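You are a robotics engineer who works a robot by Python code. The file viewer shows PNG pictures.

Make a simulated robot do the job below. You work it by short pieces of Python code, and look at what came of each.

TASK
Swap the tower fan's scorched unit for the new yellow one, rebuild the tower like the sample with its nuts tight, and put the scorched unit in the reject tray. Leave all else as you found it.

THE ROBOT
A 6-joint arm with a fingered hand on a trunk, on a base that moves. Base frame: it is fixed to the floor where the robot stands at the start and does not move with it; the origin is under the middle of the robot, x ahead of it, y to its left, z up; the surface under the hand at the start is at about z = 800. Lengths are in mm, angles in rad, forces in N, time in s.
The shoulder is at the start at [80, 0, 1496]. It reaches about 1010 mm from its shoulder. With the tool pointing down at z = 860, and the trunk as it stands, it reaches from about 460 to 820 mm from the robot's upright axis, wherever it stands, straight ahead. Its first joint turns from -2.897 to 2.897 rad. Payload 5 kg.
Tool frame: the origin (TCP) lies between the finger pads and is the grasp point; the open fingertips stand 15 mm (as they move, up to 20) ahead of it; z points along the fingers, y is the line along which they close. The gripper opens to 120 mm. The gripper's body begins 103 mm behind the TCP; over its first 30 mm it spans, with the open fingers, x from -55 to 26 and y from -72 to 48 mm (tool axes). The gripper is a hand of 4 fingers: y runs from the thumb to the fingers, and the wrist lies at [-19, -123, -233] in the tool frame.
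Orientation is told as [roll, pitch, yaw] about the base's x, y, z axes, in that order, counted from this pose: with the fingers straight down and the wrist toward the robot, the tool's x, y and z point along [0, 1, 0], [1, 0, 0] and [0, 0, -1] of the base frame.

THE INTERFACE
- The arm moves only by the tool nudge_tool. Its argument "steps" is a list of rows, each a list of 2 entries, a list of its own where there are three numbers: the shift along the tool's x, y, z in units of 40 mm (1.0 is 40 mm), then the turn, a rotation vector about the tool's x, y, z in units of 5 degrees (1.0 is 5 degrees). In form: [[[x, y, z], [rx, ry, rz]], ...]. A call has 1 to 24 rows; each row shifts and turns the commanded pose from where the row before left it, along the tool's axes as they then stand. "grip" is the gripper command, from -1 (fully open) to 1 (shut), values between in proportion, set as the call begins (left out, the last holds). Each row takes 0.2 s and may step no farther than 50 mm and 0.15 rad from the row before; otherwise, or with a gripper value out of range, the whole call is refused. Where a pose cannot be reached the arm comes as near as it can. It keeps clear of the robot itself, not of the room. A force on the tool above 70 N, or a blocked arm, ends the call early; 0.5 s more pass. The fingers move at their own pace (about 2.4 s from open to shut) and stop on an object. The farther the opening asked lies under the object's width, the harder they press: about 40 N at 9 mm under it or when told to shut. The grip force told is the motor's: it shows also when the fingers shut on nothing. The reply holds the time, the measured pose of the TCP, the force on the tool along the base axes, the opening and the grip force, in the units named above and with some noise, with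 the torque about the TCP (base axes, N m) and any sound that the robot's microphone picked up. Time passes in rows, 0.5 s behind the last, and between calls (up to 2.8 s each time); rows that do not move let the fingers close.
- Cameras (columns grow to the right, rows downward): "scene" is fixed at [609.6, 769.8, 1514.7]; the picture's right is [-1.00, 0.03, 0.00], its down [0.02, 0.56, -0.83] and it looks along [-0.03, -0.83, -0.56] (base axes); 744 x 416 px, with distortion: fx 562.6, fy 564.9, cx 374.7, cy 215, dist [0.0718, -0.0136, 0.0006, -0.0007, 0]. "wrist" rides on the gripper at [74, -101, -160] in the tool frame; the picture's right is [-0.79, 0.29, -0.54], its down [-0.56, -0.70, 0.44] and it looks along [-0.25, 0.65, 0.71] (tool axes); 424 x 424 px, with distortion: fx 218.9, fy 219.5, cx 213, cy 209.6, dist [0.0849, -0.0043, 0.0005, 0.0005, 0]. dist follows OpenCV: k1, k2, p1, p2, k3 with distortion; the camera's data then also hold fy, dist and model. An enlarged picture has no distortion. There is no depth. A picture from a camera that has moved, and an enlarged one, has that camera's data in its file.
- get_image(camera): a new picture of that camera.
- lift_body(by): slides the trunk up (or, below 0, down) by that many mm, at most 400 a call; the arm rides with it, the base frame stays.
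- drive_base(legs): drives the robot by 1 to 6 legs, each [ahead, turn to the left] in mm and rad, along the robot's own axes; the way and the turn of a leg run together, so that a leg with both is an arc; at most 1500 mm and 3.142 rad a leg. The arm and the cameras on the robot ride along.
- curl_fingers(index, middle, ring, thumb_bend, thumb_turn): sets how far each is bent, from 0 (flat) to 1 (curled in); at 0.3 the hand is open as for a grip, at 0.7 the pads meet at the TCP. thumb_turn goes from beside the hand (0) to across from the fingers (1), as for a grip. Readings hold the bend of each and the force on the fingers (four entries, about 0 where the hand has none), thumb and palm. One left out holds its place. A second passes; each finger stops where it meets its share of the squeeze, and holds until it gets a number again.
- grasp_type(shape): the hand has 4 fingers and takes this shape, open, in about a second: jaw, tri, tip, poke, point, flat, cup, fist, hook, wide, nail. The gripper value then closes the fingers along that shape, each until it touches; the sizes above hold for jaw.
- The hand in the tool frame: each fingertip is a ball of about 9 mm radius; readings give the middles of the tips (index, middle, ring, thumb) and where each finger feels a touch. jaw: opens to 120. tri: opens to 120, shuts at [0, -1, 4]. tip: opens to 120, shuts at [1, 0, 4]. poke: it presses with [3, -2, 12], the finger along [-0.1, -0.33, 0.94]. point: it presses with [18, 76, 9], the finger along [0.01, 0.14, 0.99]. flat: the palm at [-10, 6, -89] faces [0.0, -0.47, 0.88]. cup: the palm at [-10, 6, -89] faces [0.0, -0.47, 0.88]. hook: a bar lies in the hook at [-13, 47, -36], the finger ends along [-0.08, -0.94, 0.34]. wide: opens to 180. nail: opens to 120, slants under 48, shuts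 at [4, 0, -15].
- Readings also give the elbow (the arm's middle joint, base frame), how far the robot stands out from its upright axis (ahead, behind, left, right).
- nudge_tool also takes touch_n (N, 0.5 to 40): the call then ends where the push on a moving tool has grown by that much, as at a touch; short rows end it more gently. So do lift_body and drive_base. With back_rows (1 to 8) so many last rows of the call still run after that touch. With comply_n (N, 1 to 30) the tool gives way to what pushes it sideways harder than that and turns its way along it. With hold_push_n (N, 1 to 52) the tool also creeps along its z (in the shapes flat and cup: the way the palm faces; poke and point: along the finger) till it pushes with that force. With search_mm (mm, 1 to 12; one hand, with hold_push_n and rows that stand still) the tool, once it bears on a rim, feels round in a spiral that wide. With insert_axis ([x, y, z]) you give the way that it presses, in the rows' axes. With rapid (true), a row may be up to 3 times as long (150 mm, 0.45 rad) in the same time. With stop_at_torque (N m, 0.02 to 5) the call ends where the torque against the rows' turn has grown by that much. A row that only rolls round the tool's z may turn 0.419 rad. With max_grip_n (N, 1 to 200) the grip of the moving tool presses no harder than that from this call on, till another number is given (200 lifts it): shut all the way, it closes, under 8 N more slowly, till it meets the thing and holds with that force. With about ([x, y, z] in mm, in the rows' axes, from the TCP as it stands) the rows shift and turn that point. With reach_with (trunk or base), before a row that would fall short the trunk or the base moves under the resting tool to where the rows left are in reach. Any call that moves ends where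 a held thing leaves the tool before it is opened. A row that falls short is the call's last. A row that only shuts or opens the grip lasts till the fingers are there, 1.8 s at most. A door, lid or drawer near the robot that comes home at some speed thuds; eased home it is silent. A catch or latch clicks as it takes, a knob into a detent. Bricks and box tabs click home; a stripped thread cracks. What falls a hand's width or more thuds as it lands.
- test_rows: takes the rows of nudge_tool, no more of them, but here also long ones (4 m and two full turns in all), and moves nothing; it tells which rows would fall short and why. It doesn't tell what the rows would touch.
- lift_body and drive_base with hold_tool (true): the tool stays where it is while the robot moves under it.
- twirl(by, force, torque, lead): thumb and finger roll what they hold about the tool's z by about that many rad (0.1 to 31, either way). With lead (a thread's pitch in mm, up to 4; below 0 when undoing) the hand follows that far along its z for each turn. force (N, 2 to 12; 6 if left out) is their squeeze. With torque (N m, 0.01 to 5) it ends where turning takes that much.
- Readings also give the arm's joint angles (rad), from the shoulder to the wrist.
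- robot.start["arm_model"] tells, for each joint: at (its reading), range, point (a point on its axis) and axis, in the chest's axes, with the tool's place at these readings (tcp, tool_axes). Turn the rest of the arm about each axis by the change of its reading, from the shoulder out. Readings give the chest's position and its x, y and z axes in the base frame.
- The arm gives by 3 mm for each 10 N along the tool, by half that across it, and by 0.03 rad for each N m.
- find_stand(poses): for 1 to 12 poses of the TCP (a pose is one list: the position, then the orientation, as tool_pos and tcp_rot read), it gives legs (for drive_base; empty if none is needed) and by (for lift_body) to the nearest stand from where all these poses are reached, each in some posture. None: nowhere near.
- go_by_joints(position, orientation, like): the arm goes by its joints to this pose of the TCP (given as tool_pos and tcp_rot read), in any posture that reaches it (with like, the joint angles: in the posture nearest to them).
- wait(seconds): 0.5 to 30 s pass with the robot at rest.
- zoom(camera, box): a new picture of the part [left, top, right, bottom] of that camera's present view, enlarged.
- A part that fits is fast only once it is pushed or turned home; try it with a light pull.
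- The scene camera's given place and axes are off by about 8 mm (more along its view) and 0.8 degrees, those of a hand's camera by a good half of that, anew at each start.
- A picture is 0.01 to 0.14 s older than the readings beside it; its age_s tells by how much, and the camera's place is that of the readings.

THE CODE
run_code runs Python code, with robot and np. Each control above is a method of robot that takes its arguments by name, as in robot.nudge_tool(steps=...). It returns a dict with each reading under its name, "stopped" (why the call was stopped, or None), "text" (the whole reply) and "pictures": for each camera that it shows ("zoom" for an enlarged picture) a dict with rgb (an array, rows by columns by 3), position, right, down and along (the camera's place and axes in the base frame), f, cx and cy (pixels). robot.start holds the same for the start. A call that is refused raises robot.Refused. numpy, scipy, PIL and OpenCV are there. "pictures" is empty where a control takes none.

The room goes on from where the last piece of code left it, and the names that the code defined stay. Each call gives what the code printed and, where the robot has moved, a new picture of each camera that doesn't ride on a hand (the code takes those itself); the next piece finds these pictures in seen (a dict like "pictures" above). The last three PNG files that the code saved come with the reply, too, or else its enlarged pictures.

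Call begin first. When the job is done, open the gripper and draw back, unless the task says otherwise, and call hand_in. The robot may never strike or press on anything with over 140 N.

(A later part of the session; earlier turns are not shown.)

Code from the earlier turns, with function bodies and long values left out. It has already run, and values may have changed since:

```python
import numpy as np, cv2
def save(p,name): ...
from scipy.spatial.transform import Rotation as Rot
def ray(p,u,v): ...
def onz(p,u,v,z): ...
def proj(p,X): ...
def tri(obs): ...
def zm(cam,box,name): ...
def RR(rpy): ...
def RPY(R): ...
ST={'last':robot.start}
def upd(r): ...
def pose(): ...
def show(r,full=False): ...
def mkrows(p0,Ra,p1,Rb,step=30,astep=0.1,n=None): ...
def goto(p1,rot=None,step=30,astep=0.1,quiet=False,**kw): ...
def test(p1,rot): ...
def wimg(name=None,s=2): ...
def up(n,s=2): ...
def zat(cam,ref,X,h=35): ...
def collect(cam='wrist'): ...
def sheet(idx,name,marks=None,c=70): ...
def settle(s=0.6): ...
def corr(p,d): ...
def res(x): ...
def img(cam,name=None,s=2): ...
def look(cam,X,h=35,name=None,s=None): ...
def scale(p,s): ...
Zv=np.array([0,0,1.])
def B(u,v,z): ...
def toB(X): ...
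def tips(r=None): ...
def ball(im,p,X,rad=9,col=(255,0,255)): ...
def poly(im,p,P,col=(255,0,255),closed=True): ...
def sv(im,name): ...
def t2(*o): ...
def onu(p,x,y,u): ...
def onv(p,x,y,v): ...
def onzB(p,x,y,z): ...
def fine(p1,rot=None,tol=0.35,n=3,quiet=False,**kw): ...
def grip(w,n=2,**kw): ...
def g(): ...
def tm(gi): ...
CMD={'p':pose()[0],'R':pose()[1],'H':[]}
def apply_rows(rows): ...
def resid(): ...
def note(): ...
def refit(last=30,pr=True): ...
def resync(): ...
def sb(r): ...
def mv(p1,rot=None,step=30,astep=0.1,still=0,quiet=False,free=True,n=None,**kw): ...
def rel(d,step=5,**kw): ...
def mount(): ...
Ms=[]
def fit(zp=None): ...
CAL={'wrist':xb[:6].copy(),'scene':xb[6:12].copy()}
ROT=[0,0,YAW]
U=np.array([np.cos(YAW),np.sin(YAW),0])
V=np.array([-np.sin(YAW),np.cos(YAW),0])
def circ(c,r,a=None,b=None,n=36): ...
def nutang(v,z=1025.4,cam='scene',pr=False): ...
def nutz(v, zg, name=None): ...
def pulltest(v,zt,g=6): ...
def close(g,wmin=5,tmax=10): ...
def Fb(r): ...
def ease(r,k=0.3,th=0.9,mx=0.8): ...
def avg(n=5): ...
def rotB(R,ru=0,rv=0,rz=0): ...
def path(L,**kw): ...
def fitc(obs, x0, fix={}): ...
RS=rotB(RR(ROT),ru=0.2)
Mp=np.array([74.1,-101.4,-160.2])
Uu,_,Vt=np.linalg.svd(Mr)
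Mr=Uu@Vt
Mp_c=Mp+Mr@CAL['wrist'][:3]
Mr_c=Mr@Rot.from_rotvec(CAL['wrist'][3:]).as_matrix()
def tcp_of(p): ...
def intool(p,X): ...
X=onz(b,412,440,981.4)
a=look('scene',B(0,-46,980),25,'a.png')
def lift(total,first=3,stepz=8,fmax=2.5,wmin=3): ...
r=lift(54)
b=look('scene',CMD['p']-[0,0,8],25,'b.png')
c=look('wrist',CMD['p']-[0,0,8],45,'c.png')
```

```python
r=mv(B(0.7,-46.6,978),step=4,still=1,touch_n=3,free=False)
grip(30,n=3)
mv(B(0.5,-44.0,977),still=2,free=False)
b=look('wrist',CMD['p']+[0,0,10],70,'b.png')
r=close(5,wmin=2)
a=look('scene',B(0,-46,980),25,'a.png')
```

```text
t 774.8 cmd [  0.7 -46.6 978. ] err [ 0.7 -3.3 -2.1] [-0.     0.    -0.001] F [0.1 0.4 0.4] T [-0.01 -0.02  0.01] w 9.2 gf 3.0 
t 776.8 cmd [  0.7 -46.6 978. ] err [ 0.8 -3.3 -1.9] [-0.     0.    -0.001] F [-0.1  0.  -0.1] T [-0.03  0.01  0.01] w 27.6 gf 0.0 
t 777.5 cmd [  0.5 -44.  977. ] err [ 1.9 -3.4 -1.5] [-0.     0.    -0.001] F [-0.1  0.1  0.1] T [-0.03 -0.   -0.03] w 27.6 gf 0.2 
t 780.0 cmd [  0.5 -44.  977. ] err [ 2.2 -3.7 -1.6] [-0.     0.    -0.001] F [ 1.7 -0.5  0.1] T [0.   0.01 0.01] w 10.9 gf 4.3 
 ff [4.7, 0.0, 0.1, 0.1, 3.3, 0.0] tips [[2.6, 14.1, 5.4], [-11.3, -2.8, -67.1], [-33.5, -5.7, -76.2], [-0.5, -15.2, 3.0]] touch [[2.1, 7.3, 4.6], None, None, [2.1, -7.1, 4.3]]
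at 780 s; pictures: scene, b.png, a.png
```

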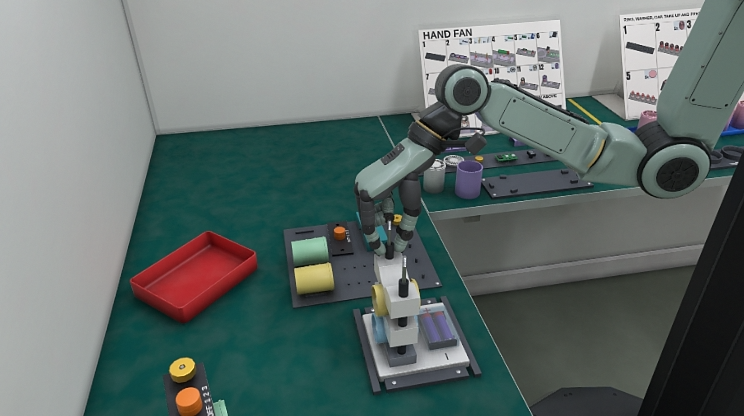

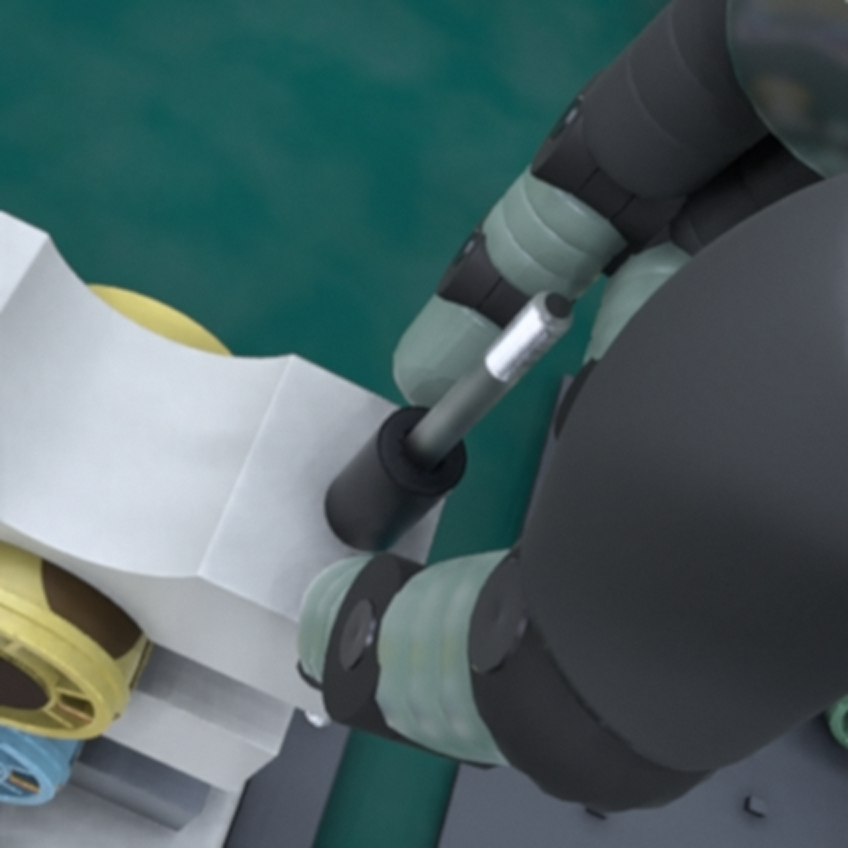

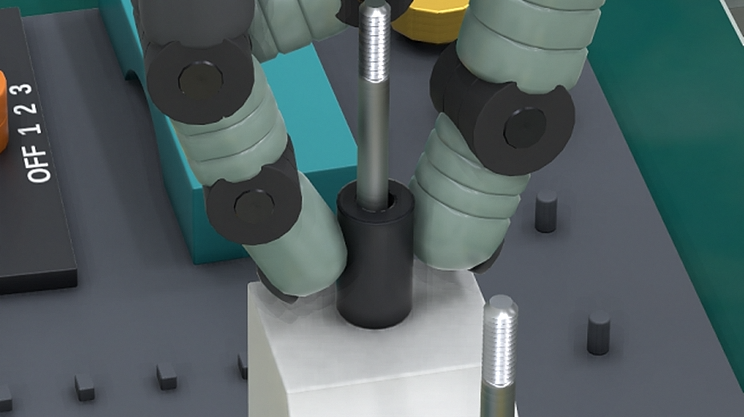

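```python
r=lift(68)
print(r['finger forces'],r.get('touch'))
if not r['stopped']: r=lift(16,first=3,stepz=5)
print(r['finger forces'],r.get('touch'))
b=look('scene',CMD['p']-[0,0,8],25,'b.png'); c=look('wrist',CMD['p']-[0,0,8],45,'c.png')
```

```text
t 780.9 cmd [  1. -44. 980.] err [ 1.7 -2.2 -0.8] [-0.    -0.002 -0.001] F [ 0.3 -0.2 -0.2] T [-0.01 -0.02 -0.01] w 10.8 gf 5.0 
t 781.8 cmd [  1. -44. 983.] err [ 0.8 -3.  -0.7] [-0.     0.    -0.001] F [-0.1 -0.3  0.1] T [ 0.01 -0.01  0.01] w 10.8 gf 5.2 
t 783.1 cmd [  1. -44. 991.] err [ 0.5 -4.5 -0.2] [-0.     0.    -0.001] F [ 0.  -0.1 -0.4] T [0.04 0.   0.06] w 10.8 gf 4.7 
t 784.4 cmd [  1. -44. 999.] err [ 1.1 -3.5  1.2] [-0.    -0.002 -0.001] F [ 1.6 -0.5  0.6] T [ 0.02 -0.01 -0.01] w 10.9 gf 4.8 
t 785.7 cmd [   1.5  -44.  1007. ] err [ 0.7 -3.5  0.1] [-0.     0.    -0.001] F [0.5 0.2 0.2] T [0.01 0.01 0.  ] w 10.9 gf 4.6 
t 787.2 cmd [   1.5  -44.  1015. ] err [ 1.8 -3.4  1.4] [-0.     0.    -0.001] F [-0.1 -0.1  0.4] T [ 0.01 -0.02 -0.01] w 11.0 gf 4.5 
t 788.5 cmd [   1.5  -44.  1023. ] err [ 2.4 -3.6  1.4] [-0.     0.    -0.001] F [-0.4 -0.2 -0.2] T [ 0.02 -0.   -0.02] w 11.6 gf 4.7 
t 789.8 cmd [   1.5  -44.  1031. ] err [ 0.9 -2.7  0.8] [-0.     0.    -0.001] F [ 0.  -0.  -0.1] T [0.04 0.   0.  ] w 11.6 gf 5.1 
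t 791.1 cmd [   1.5  -44.  1039. ] err [ 1.5 -3.3  2.3] [-0.     0.    -0.001] F [ 0.2 -0.1 -0.4] T [ 0.01 -0.01  0.01] w 11.6 gf 4.6 
t 792.2 cmd [   1.5  -44.  1045. ] err [ 1.1 -3.4  2.6] [-0.    -0.002 -0.001] F [ 0.2  0.3 -0. ] T [-0.01 -0.03  0.02] w 11.6 gf 5.5 
[4.3, 0.0, 0.0, 0.0, 4.1, 0.0] [[2.7, 7.0, 4.8], None, None, [3.1, -8.8, 3.6]]
t 793.1 cmd [   1.5  -44.  1048. ] err [ 1.1 -2.5  1.3] [-0.     0.    -0.001] F [-0.3 -0.  -0.1] T [-0.04  0.02  0.01] w 11.6 gf 4.1 
t 794.0 cmd [   1.5  -44.  1051. ] err [ 1.5 -3.2  1.1] [-0.     0.    -0.001] F [ 0.7  0.4 -0.1] T [ 0.   -0.03 -0.03] w 11.6 gf 5.3 
t 794.9 cmd [   1.5  -44.  1056. ] err [ 1.9 -3.5  1.3] [-0.    -0.002 -0.001] F [-0.4  0.3  0.1] T [ 0.03  0.   -0.02] w 11.6 gf 4.9 
t 795.8 cmd [   1.5  -44.  1061. ] err [ 1.3 -2.9  0.1] [-0.     0.    -0.001] F [ 0.1 -0.4 -0.2] T [-0.02  0.02  0.02] w 11.6 gf 4.4 
[4.3, 0.0, 0.1, 0.0, 4.2, 0.1] [[3.1, 7.4, 4.1], None, None, [2.8, -7.9, 4.1]]
at 796 s; pictures: scene, b.png, c.png
```

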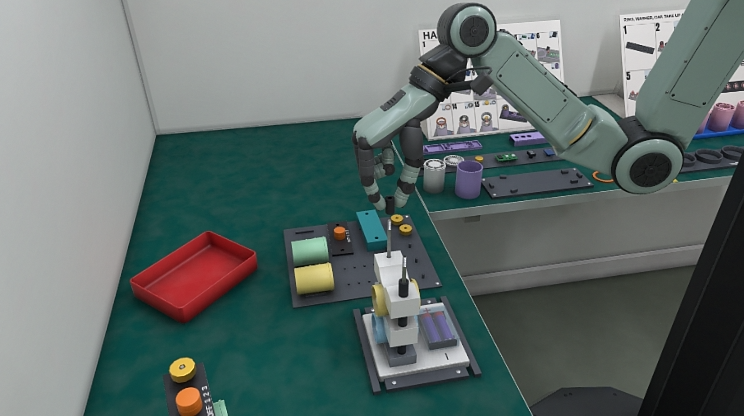

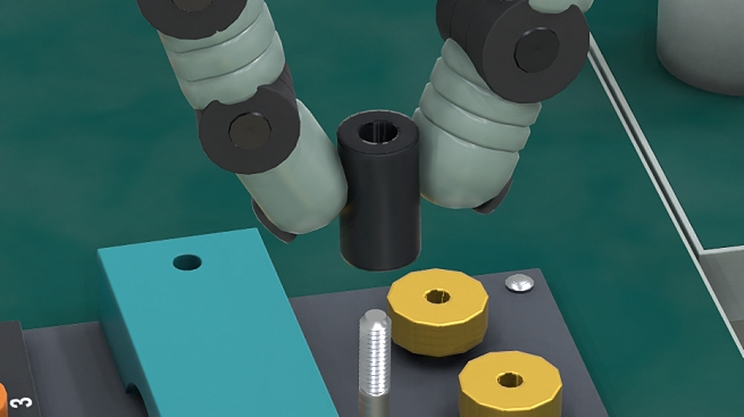

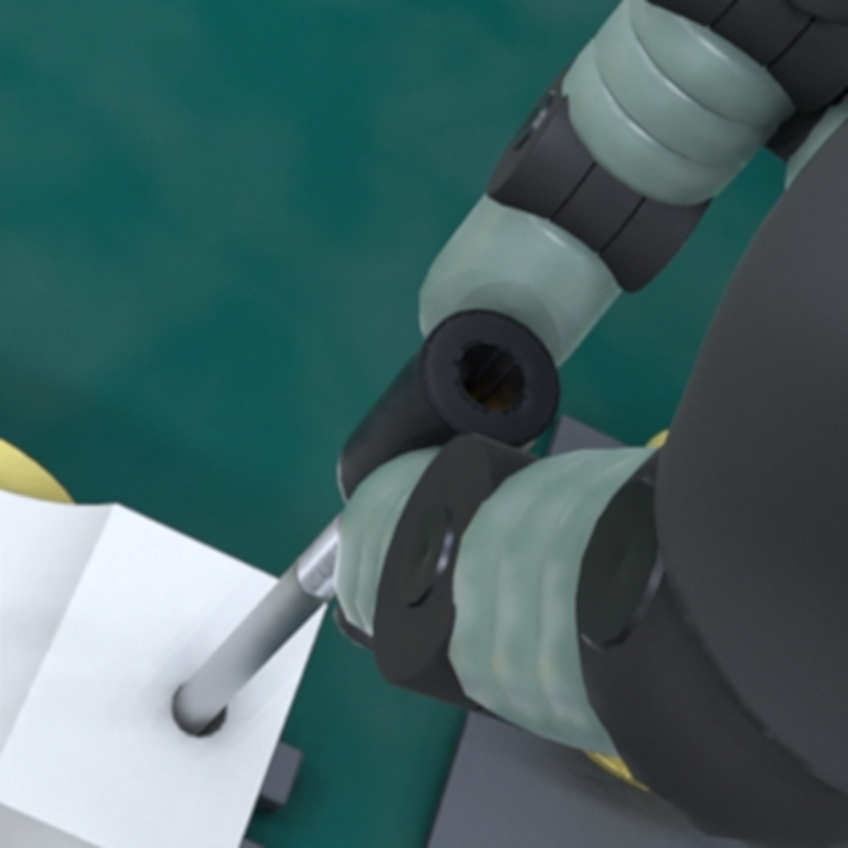

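```python
CMD['H']=[]; note()
print('spacer top',t2((b,378,131),(c,492,377)),'tcp',toB(tcp_of(c)[0]).round(1))
r=path([((-40,-140,1061),15),((-80,-225,900),15),((-75,-225,865),10),((-73,-225,858),10)]); refit()
a=look('scene',B(-90,-200,830),25,'a.png'); b=look('wrist',B(-85,-205,835),60,'b.png')
```

```text
spacer top (array([   0.7,  -45.1, 1069.2]), [array([-1.7, -1.4]), array([-3.3,  2.2])]) tcp [   1.8  -48.2 1063.4]
t 797.7 cmd [ -40. -140. 1061.] err [ 2.  -3.9  1.2] [-0.    -0.002 -0.001] F [-0.3  0.1 -0.4] T [-0.01  0.    0.01] w 13.7 gf 4.9 
t 800.9 cmd [ -80. -225.  900.] err [ 0.5 -3.6  2.6] [-0.    -0.002 -0.001] F [ 0.5 -0.4  0.1] T [-0.   -0.02  0.03] w 13.7 gf 4.8 
t 802.1 cmd [ -75. -225.  865.] err [ 1.5 -2.4  2. ] [-0.     0.    -0.001] F [ 0.7 -0.   0.5] T [-0.01  0.03 -0.02] w 13.8 gf 4.9 
t 802.9 cmd [ -73. -225.  858.] err [ 1.3 -2.7  2.1] [-0.     0.    -0.001] F [ 0.2 -0.2  0.4] T [ 0.    0.   -0.02] w 13.9 gf 5.1 
refit 5 [ 1.813  -2.8208  1.6    -0.0008  0.0002 -0.0008] rms [0.4567 0.5956 0.8085 0.0002 0.001  0.    ]
at 803 s; pictures: scene, a.png, b.png
```

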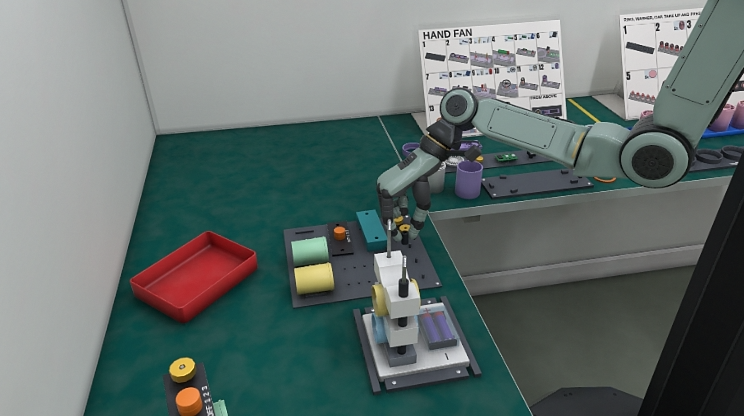

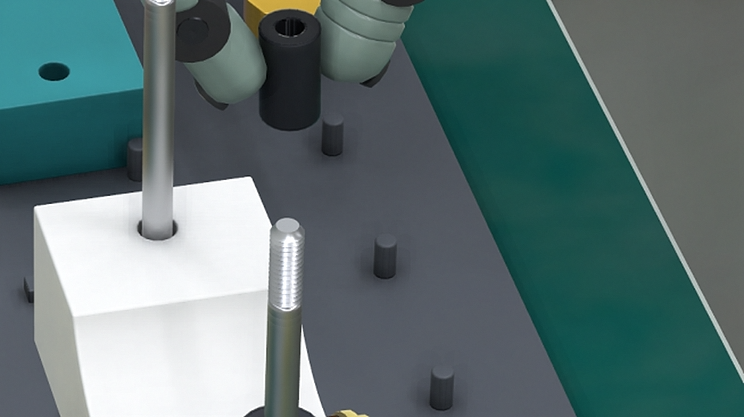

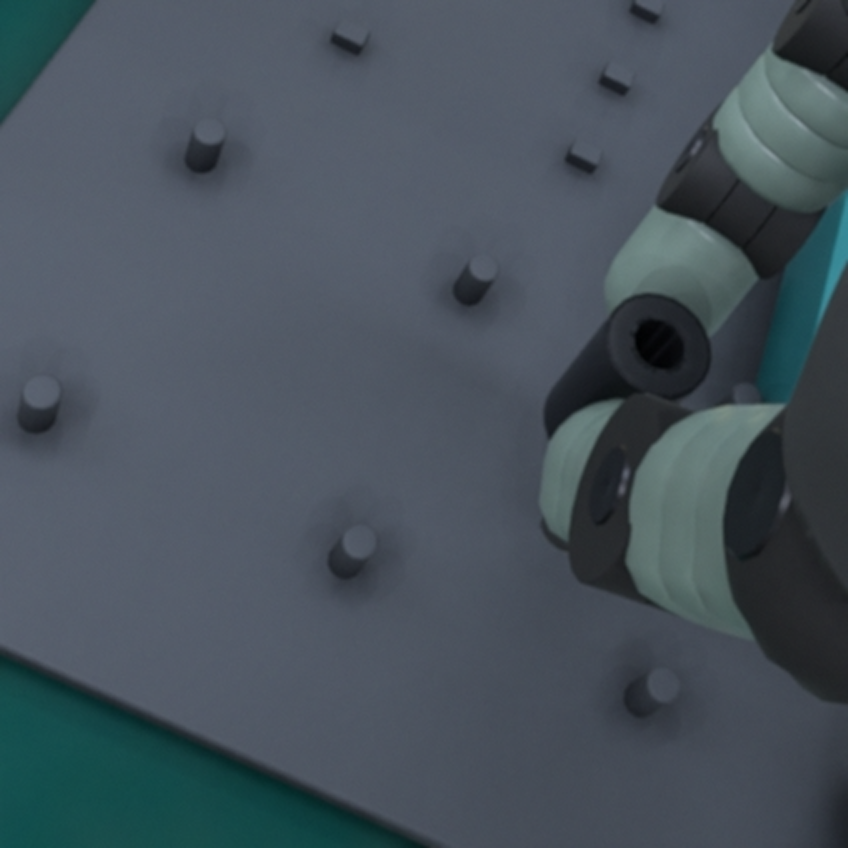

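```python
pin=[tri([(a,443,372),(b,42,390)]),tri([(a,386,241),(b,359,541)]),tri([(a,333,119),(b,662,685)])]
for X,e in pin: print(toB(X).round(1),e)
top,e=tri([(a,290,26),(b,659,344)]); print(toB(top).round(1),e, toB(CMD['p']).round(1), intool(b,top))
def cyl(p,top,r=7.5,h=26.6,ax=None,name=None,extra=[]):
    ax=Zv if ax is None else ax/np.linalg.norm(ax); e1=np.cross(V,ax); e1/=np.linalg.norm(e1); e2=np.cross(ax,e1)
    im=p['rgb'].copy(); poly(im,p,circ(top,r,e1,e2)); poly(im,p,circ(top-h*ax,r,e1,e2))
    for c_,rr in extra: poly(im,p,circ(c_,rr),(0,255,255))
    if name: sv(im,name)
    return im
cyl(a,top,name='a.png'); cyl(b,top,name='b.png');
```

```text
[ -95.3 -154.9  815.3] [array([-0.7, -0.3]), array([-1.2,  0.7])]
[ -95.4 -205.   815.4] [array([-0.3, -0.2]), array([-0.5,  0.4])]
[ -95.4 -255.1  815.5] [array([-0., -0.]), array([-0.1,  0.1])]
[ -75.2 -225.6  867.9] [array([-0.3, -0.3]), array([-0.7,  0.4])] [ -71.8 -228.1  859.6] [ 4.6 -1.9 -6. ]
at 803 s; pictures: a.png, b.png
```

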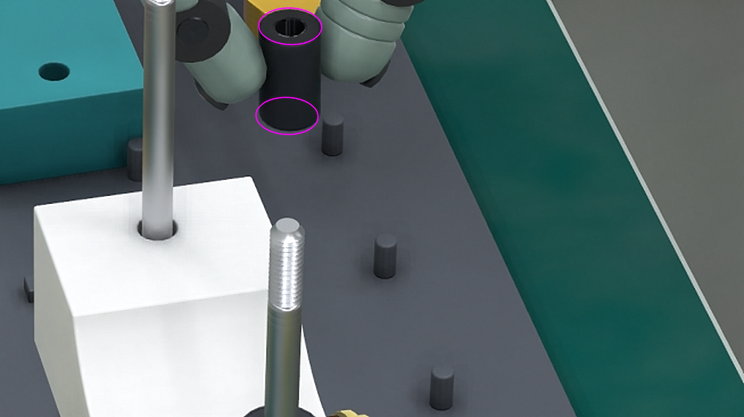

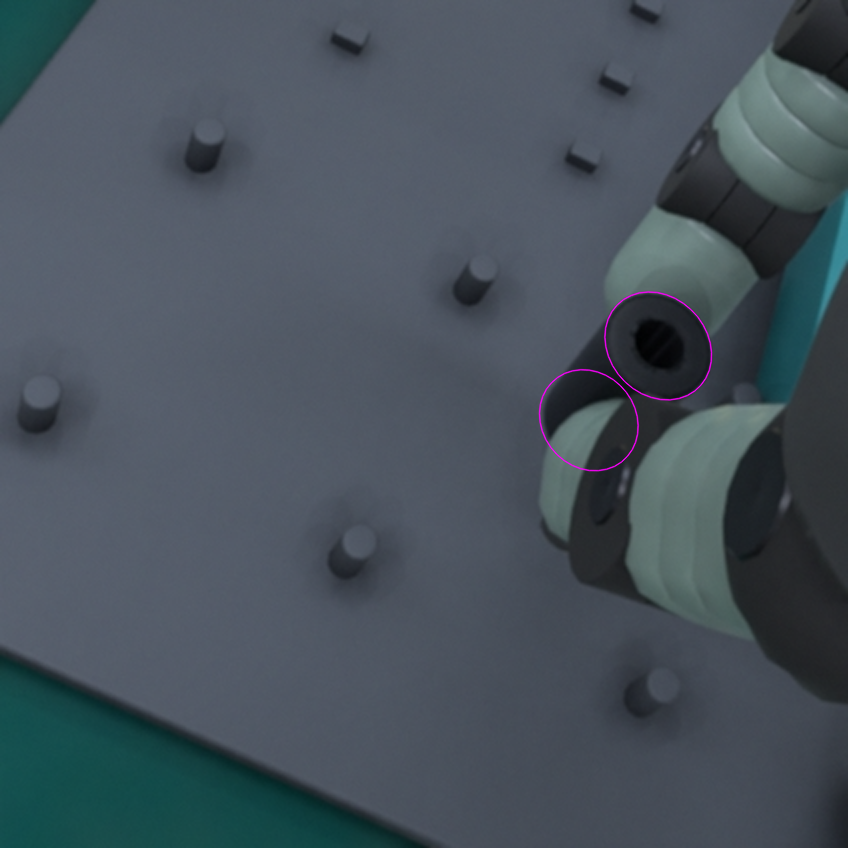

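```python
r=rel([-19.6,21.0,-12],step=8,still=1)
r=rel([0,0,-11],step=4,still=2)
a=look('scene',B(-95,-205,825),18,'a.png')
r=rel([0,0,-17],step=0.8,touch_n=2.0,free=False); r=settle(); sb(r)
b=look('scene',B(-95,-205,825),18,'b.png')
```

```text
t 804.2 cmd [ -91.4 -207.1  847.6] err [0.2 0.2 0.9] [0. 0. 0.] F [0.4 0.  0.3] T [0.   0.02 0.01] w 13.9 gf 5.1 
t 805.3 cmd [ -91.4 -207.1  836.6] err [ 0.8 -0.4 -0.3] [0. 0. 0.] F [ 0.2  0.  -0.3] T [-0.01 -0.01 -0.02] w 13.9 gf 4.5 
t 809.5 cmd [ -91.4 -207.1  823.8] err [ 0.4 -1.   0. ] [0. 0. 0.] F [-0.3 -0.5  1.3] T [0.03 0.   0.  ] w 12.1 gf 3.4 STOP stopped in row 18: the force on the tool changed by as much as was asked; the commanded pose now lies on the row's line, as far along as the tool got
t 810.0 cmd [ -91.4 -207.1  823.8] err [ 0.5 -1.  -0.1] [0. 0. 0.] F [-0.4 -0.   1.6] T [0.01 0.07 0.01] w 12.7 gf 2.7
at 810 s; pictures: scene, a.png, b.png
```

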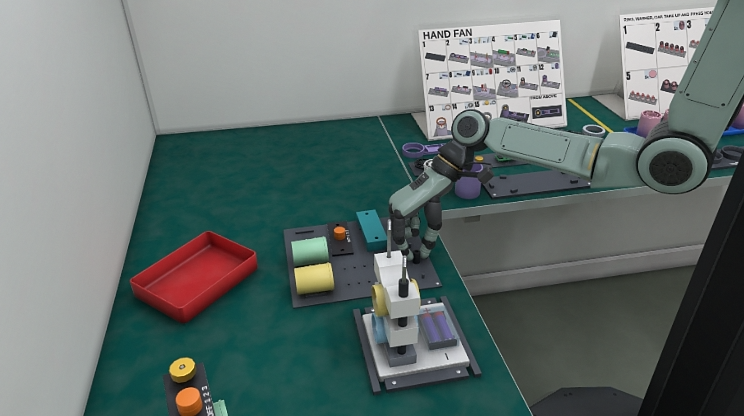

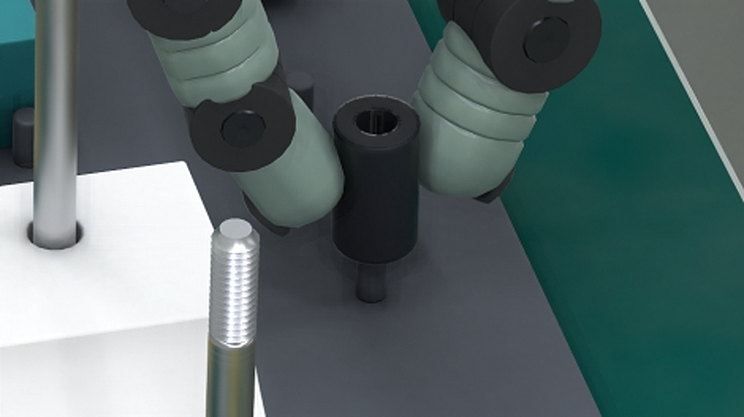

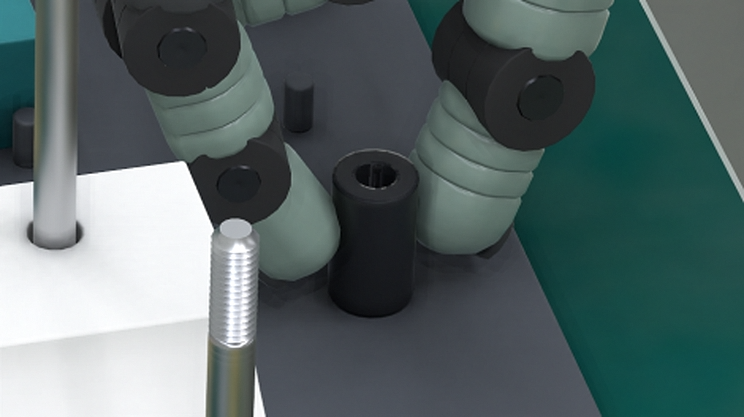

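```python
grip(30,n=3)
rel([0,0,40],step=6,still=1)
a=look('scene',B(-95,-205,825),18,'c.png')
path([((-70,-190,1000),40),((-20,-100,1085),40),((1,44,1085),40),((3,46,1068),40),((-1,42,1060),40),((1,44,1045),40)])
r=mv(B(1.5,44,1000),step=5,still=1,touch_n=2.5)
if not r['stopped']: r=mv(B(1.5,44,977),step=2.5,still=2,touch_n=2.5)
a=look('scene',B(0,46,985),30,'a.png'); b=look('wrist',CMD['p']+[0,0,10],70,'b.png')
```

```text
t 811.9 cmd [ -91.4 -207.1  823.8] err [ 1.1 -0.7 -0.8] [0. 0. 0.] F [0.  0.1 0.6] T [-0.02  0.01  0.01] w 29.6 gf 0.1 
t 813.8 cmd [ -91.4 -207.1  863.8] err [ 0.2 -2.1 -0.2] [0. 0. 0.] F [-0.8 -0.1  0.1] T [ 0.01  0.05 -0.03] w 30.0 gf 0.0 
t 815.1 cmd [ -70. -190. 1000.] err [ 0.7 -2.8  1. ] [-0.002 -0.     0.   ] F [ 0.3 -0.5  0. ] T [-0.01 -0.01 -0.01] w 30.0 gf 0.1 
t 816.4 cmd [ -20. -100. 1085.] err [-0.2 -1.2  0. ] [-0.002 -0.     0.   ] F [0.2 0.2 0.4] T [ 0.01 -0.01  0.02] w 30.0 gf 0.1 
t 817.8 cmd [   1.   44. 1085.] err [-3.1 -2.6 -0.8] [0. 0. 0.] F [-0.6  0.1 -0.2] T [0.03 0.   0.01] w 30.0 gf 0.0 
t 818.3 cmd [   3.   46. 1068.] err [-1.8 -2.4  0.3] [0.    0.    0.002] F [ 0.3 -0.6 -0.1] T [-0.01  0.03 -0.03] w 30.0 gf 0.0 
t 818.9 cmd [  -1.   42. 1060.] err [-2.  -3.2  0.3] [ 0.001 -0.002  0.002] F [-0.1 -0.2  0.9] T [0.02 0.03 0.  ] w 30.0 gf 0.2 
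t 819.5 cmd [   1.   44. 1045.] err [-1.3 -0.9  1.4] [0. 0. 0.] F [ 0.3 -0.1  0.1] T [ 0.   -0.05 -0.04] w 30.0 gf 0.0 
t 821.9 cmd [   1.5   44.  1000. ] err [ 0.1 -1.3 -1.5] [0.    0.    0.002] F [-0.1  0.1  0. ] T [-0.02 -0.02  0.  ] w 30.0 gf 0.2 
t 824.5 cmd [  1.5  44.  977. ] err [-0.2 -0.8 -0.5] [0. 0. 0.] F [ 0.3 -0.  -0.2] T [ 0.01  0.02 -0.01] w 30.0 gf 0.1
at 825 s; pictures: scene, c.png, a.png, b.png
```

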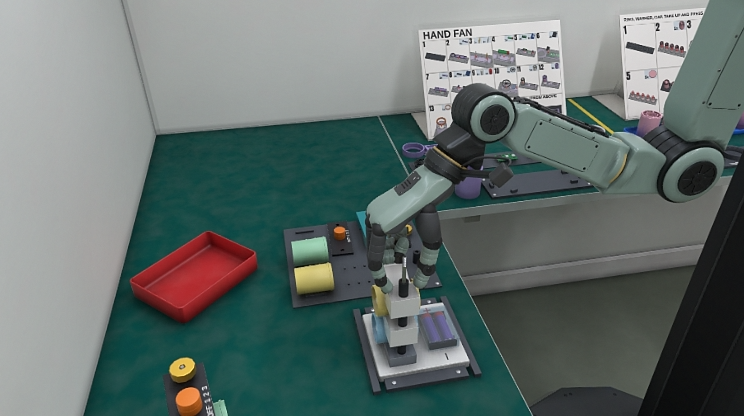

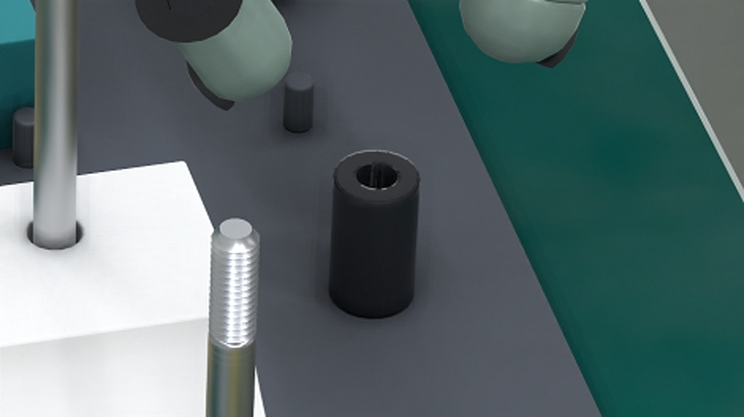

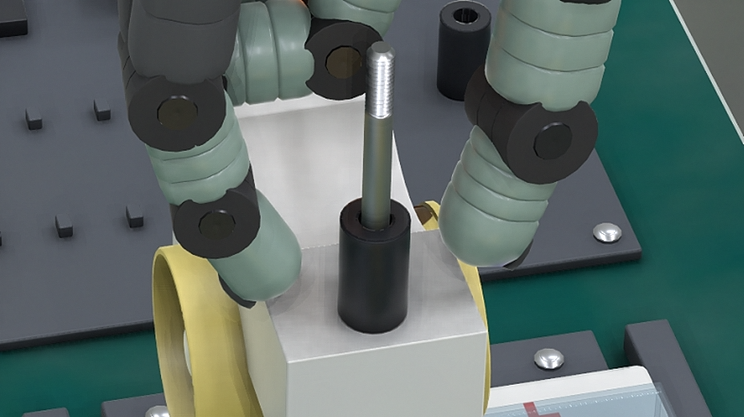

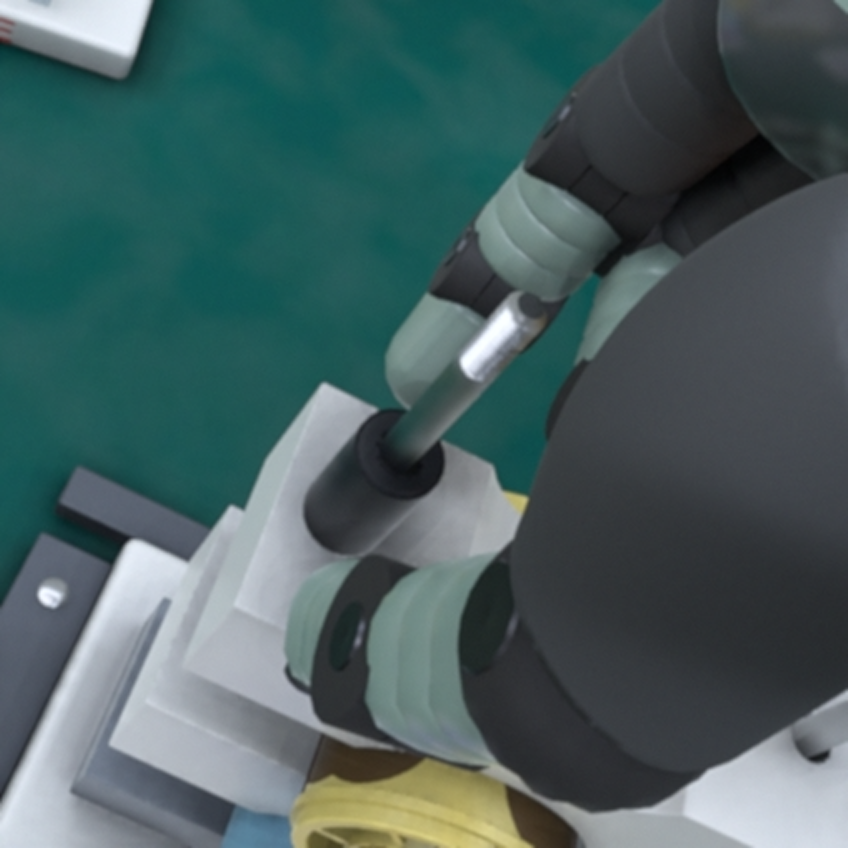

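```python
X=onz(b,400,454,981.4); q=intool(b,X-[0,0,9]); print(toB(X).round(1),q, t2((a,375,217),(b,400,454)))
d=CMD['R']@np.array([q[0]+1.5,q[1]+0.8,0]); d[2]=0; print(d@U,d@V)
mv(CMD['p']+d,still=2,free=False)
r=close(5,wmin=2)
```

```text
[ -0.8  45.2 981.4] [2.4 0.2 6.3] (array([ -1. ,  45.2, 981.8]), [array([0.3, 0.3]), array([ 0.5, -0.3])])
1.0033187271109463 3.8211816576084927
t 825.2 cmd [  2.5  47.8 977. ] err [ 1.  -0.7 -2.1] [0.    0.    0.002] F [ 0.2  0.1 -0.4] T [0.01 0.02 0.  ] w 30.0 gf 0.0 
t 828.6 cmd [  2.5  47.8 977. ] err [ 0.7 -0.9 -2. ] [0. 0. 0.] F [-1.2  0.1 -0.2] T [-0.   -0.01  0.  ] w 10.9 gf 4.9 
 ff [4.0, 0.1, 0.0, 0.1, 5.0, 0.0] tips [[1.3, 14.1, 4.6], [-11.4, -2.8, -66.2], [-32.6, -6.4, -74.9], [0.3, -16.0, 3.8]] touch [[1.1, 6.1, 5.3], None, None, [-1.7, -7.8, 2.5]]
at 829 s; pictures: scene
```

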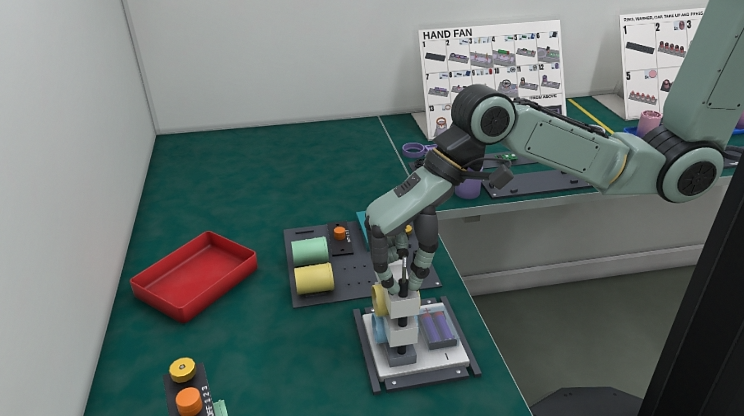

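```python
r=lift(88)
print(r['finger forces'],r.get('touch'))
if not r['stopped']:
    r=path([((0,46,1075),10),((-40,-110,1075),15),((-78,-165,900),15),((-75,-172,860),10)]); refit(4)
a=look('scene',B(-88,-165,840),25,'a.png'); b=look('wrist',B(-85,-160,835),60,'b.png')
```

```text
t 829.5 cmd [  2.1  47.8 980. ] err [ 1.1 -0.2 -1.4] [0. 0. 0.] F [-0.4  0.3 -0.7] T [-0.04 -0.    0.03] w 10.9 gf 5.4 
t 830.4 cmd [  2.1  47.8 983. ] err [ 1.6 -2.4 -0.5] [0. 0. 0.] F [ 0.1 -0.5 -0.2] T [ 0.01 -0.02  0.  ] w 11.0 gf 5.1 
t 831.7 cmd [  2.1  47.8 991. ] err [-0.3 -2.  -0.2] [0. 0. 0.] F [ 0.2  0.3 -0.4] T [ 0.02 -0.01 -0.02] w 11.1 gf 4.9 
t 833.0 cmd [  2.1  47.8 999. ] err [-0.1 -1.8  0.3] [ 0.001 -0.002  0.   ] F [-0.2  0.4  0.5] T [0.   0.01 0.02] w 11.1 gf 5.1 
t 834.3 cmd [   2.1   47.8 1007. ] err [ 0.2 -1.7 -0.7] [0. 0. 0.] F [-0.4 -0.1  0.4] T [0.02 0.03 0.  ] w 11.1 gf 4.8 
t 835.6 cmd [   2.1   47.8 1015. ] err [-0.2 -1.6 -0. ] [0. 0. 0.] F [ 0.4  0.2 -0.2] T [-0.01 -0.03  0.03] w 11.1 gf 5.3 
t 836.9 cmd [   2.1   47.8 1023. ] err [-1.2 -1.1  0.3] [ 0.001 -0.002  0.   ] F [ 0.4 -0.1 -0.1] T [ 0.02  0.02 -0.03] w 11.1 gf 4.8 
t 838.2 cmd [   2.1   47.8 1031. ] err [ 0.7 -1.4  0.7] [ 0.001 -0.002  0.   ] F [-0.2  0.3  0.5] T [-0.01  0.01  0.  ] w 11.1 gf 4.9 
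t 839.5 cmd [   2.1   47.8 1039. ] err [-0.5 -0.9  0.1] [ 0.001 -0.002  0.   ] F [-0.2  0.   0.1] T [ 0.04 -0.05 -0.02] w 11.1 gf 5.1 
t 840.8 cmd [   2.1   47.8 1047. ] err [-1.2 -0.3 -0. ] [0. 0. 0.] F [-0.1 -0.2  0.3] T [-0.02 -0.03  0.01] w 11.1 gf 4.7 
t 842.1 cmd [   2.1   47.8 1055. ] err [ 0.2 -1.7 -0.4] [0. 0. 0.] F [ 0.3 -0.1  0.1] T [ 0.01 -0.04  0.03] w 11.1 gf 4.9 
t 843.4 cmd [   2.1   47.8 1063. ] err [-0.  -1.   1.6] [0. 0. 0.] F [-0.2  0.1  0. ] T [ 0.02 -0.   -0.02] w 11.1 gf 4.5 
t 844.1 cmd [   2.1   47.8 1065. ] err [-0.2 -1.5  0.9] [0. 0. 0.] F [ 0.1  0.1 -0.1] T [ 0.02  0.01 -0.02] w 11.1 gf 4.8 
[4.4, 0.0, 0.0, 0.0, 4.1, 0.0] [[1.2, 6.5, 5.3], None, None, [-1.6, -7.0, 3.1]]
t 844.9 cmd [  -0.   46. 1075.] err [ 0.4 -1.4  1.6] [ 0.001 -0.002  0.   ] F [0.5 0.3 0.1] T [-0.01  0.02 -0.01] w 11.1 gf 5.1 
t 847.5 cmd [ -40. -110. 1075.] err [-0.7 -3.1  0.8] [ 0.002 -0.002  0.   ] F [-0.2  0.5  0.1] T [ 0.   -0.03  0.01] w 11.1 gf 4.5 
t 850.8 cmd [ -78. -165.  900.] err [ 2.  -3.4  0.3] [0. 0. 0.] F [-0.6 -1.  -0.3] T [-0.02 -0.02  0.02] w 11.1 gf 5.2 
t 852.2 cmd [ -75. -172.  860.] err [ 2.6 -1.3  0.9] [0.001 0.    0.   ] F [ 0.  -0.4 -0.5] T [-0.03 -0.01 -0.01] w 11.1 gf 5.3 
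refit 4 [ 1.4725 -2.0769  0.9     0.0017 -0.0025  0.0011] rms [0.9436 1.0006 0.307  0.0005 0.001  0.    ]
at 852 s; pictures: scene, a.png, b.png
```

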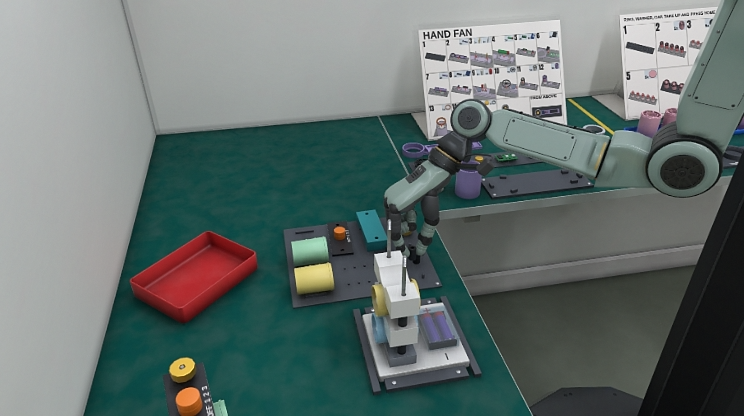

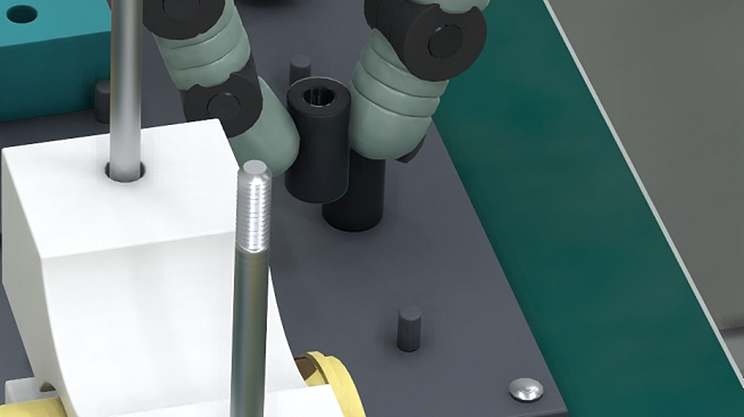

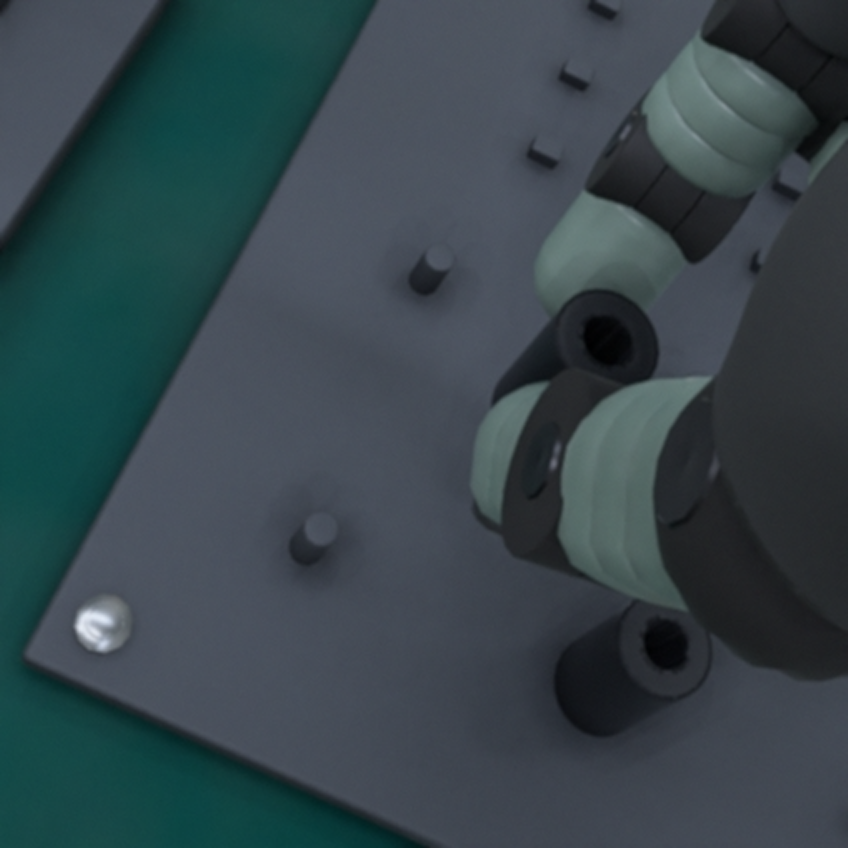

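```python
pin,e=tri([(a,410,312),(b,322,528)]); print(toB(pin).round(1),e)
top,e=tri([(a,319,96),(b,607,340)]); print(toB(top).round(1),e, toB(CMD['p']).round(1), intool(b,top))
cyl(b,top,name='c.png')
d=toB(pin)-toB(top); dz=(pin[2]+3)-(top[2]-26.6)
r=rel([d[0],d[1],dz+11],step=8,still=1)
r=rel([0,0,-11],step=4,still=2)
a=look('scene',B(-95,-155,825),18,'a.png')
r=rel([0,0,-17],step=0.8,touch_n=2.0,free=False); r=settle(); sb(r)
b=look('scene',B(-95,-155,825),18,'b.png')
```

```text
[ -95.7 -154.7  815.7] [array([1.8, 1.1]), array([ 3. , -1.9])]
[ -77.  -173.9  867.3] [array([1.9, 1.8]), array([ 4. , -2.1])] [ -73.5 -174.2  860.7] [ 1.  -1.3 -6.6]
t 853.4 cmd [ -92.2 -155.   849.8] err [-0.5  1.   0. ] [-0.001  0.001 -0.001] F [0.1 0.5 0.2] T [-0.   -0.02 -0.02] w 11.1 gf 4.4 
t 854.5 cmd [ -92.2 -155.   838.8] err [-0.3  1.1 -0.6] [-0.001  0.001 -0.001] F [-0.1  0.4 -0.2] T [ 0.01  0.03 -0.01] w 12.1 gf 4.5 
t 856.7 cmd [ -92.2 -155.   834.6] err [0.1 1.9 0. ] [-0.001  0.003 -0.001] F [-0.4  0.1  1. ] T [-0.01  0.    0.  ] w 12.4 gf 5.1 STOP stopped in row 8: the force on the tool changed by as much as was asked; the commanded pose now lies on the row's line, as far along as the tool got
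t 857.3 cmd [ -92.2 -155.   834.6] err [0.1 1.9 0. ] [-0.001  0.003 -0.001] F [-0.3 -0.   0.6] T [-0.02 -0.01  0.01] w 12.5 gf 5.0
at 857 s; pictures: scene, c.png, a.png, b.png
```

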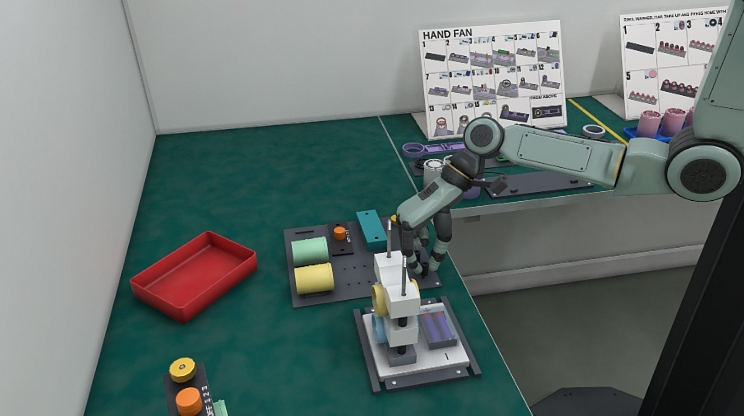

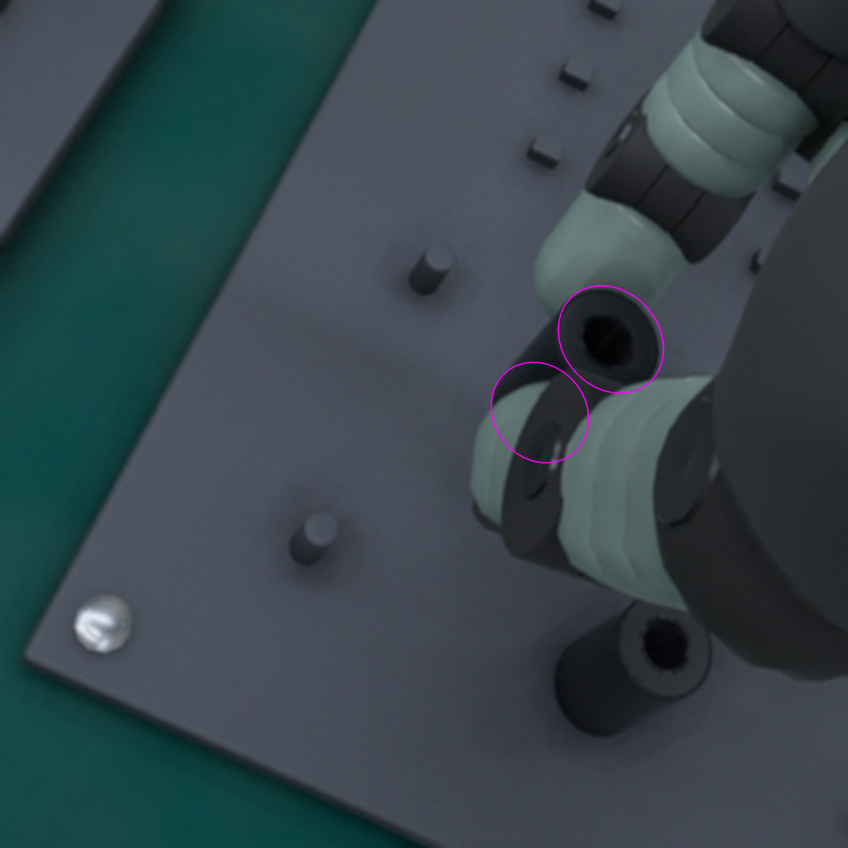

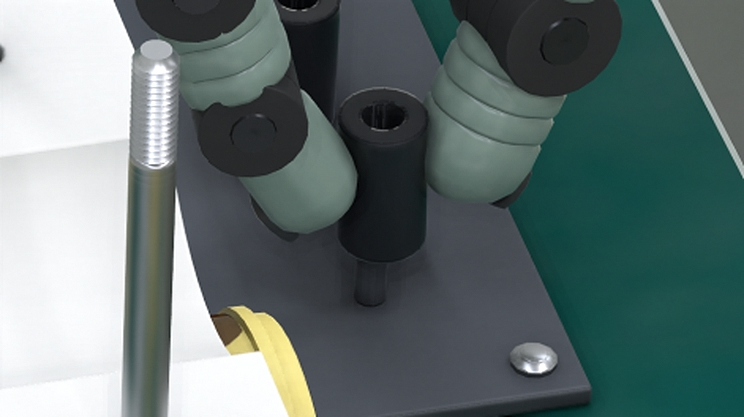

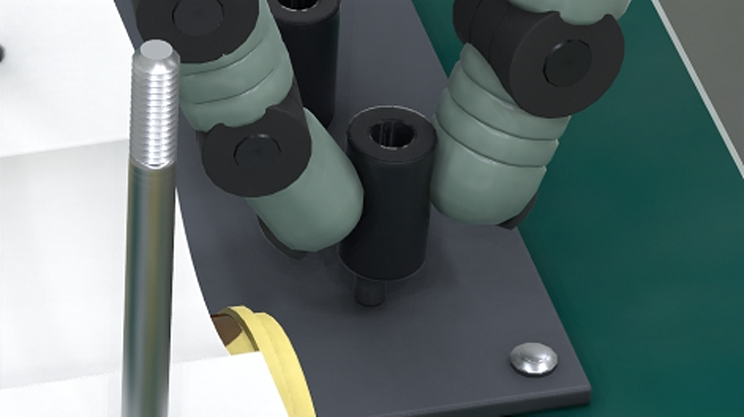

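```python
r=rel([0,0,2.5],step=1.3,still=1,free=False)
r=rel([1.9,-0.3,0],step=1,still=2,free=False)
a=look('scene',B(-95,-155,825),18,'a.png'); b=look('wrist',B(-85,-160,835),60,'b.png')
```

```text
t 857.9 cmd [ -92.2 -155.   837.1] err [ 0.   2.3 -0.6] [-0.001  0.001 -0.001] F [ 0.   0.2 -0.7] T [-0.01  0.01 -0.04] w 12.5 gf 4.8 
t 858.8 cmd [ -90.3 -155.3  837.1] err [-0.9  2.  -0.3] [-0.001  0.003 -0.001] F [-0.5  0.4  0.3] T [0.02 0.04 0.03] w 12.5 gf 5.5
at 859 s; pictures: scene, a.png, b.png
```

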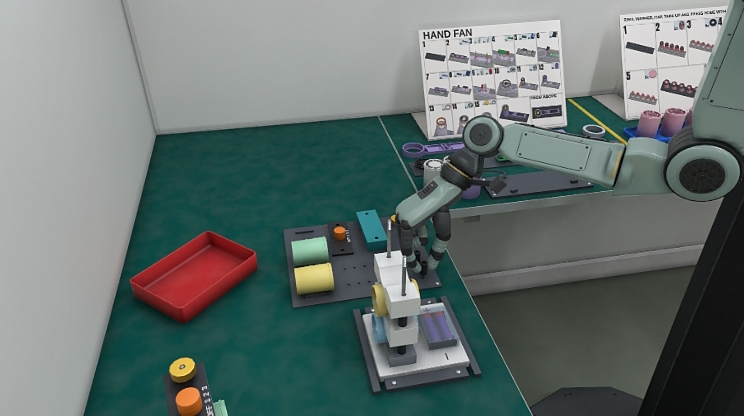

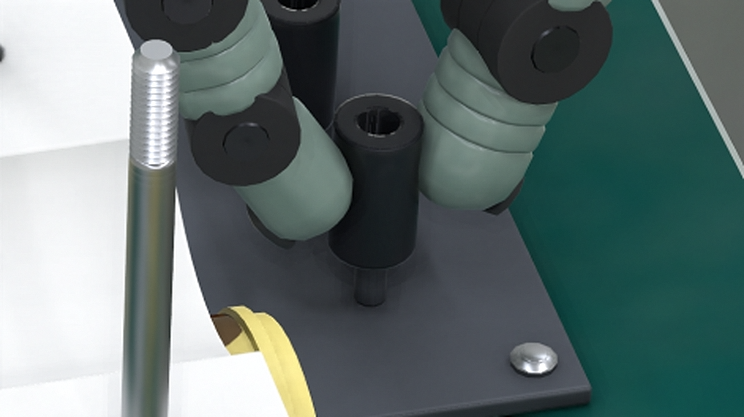

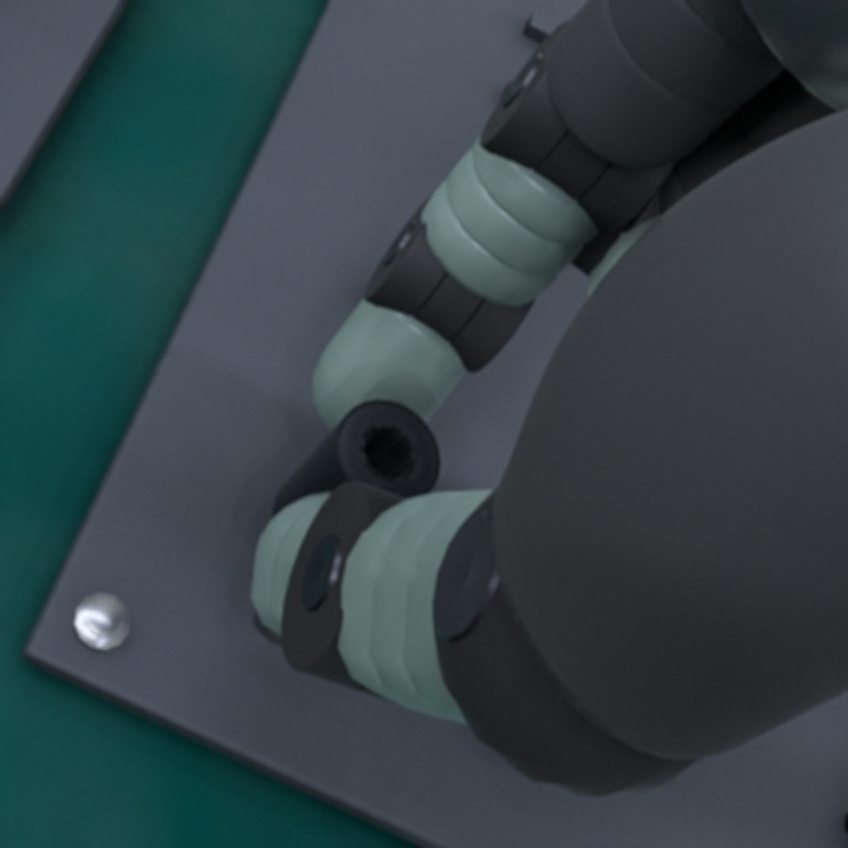

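```python
print(t2((a,378,120),(b,388,451)), t2((a,534,358),(b,102,622)))
r=rel([0.2,0,-17],step=0.8,touch_n=2.0,free=False); r=settle(); sb(r)
b=look('scene',B(-95,-155,825),18,'b.png')
```

```text
(array([ -95.4, -154.2,  843.9]), [array([3.1, 3. ]), array([ 4.9, -2.3])]) (array([-117.8, -132.2,  807.1]), [array([3.1, 1.9]), array([ 3.9, -2.3])])
t 862.9 cmd [ -90.1 -155.3  824.7] err [-0.5  0.5 -0. ] [-0.001  0.003 -0.001] F [ 0.1 -1.   1.1] T [ 0.    0.01 -0.01] w 11.5 gf 4.7 STOP stopped in row 18: the force on the tool changed by as much as was asked; the commanded pose now lies on the row's line, as far along as the tool got
t 863.5 cmd [ -90.1 -155.3  824.7] err [-0.5  0.5 -0. ] [-0.001  0.003 -0.001] F [ 0.2 -0.1  0.8] T [-0.03  0.01 -0.02] w 11.5 gf 5.3
at 864 s; pictures: scene, b.png
```

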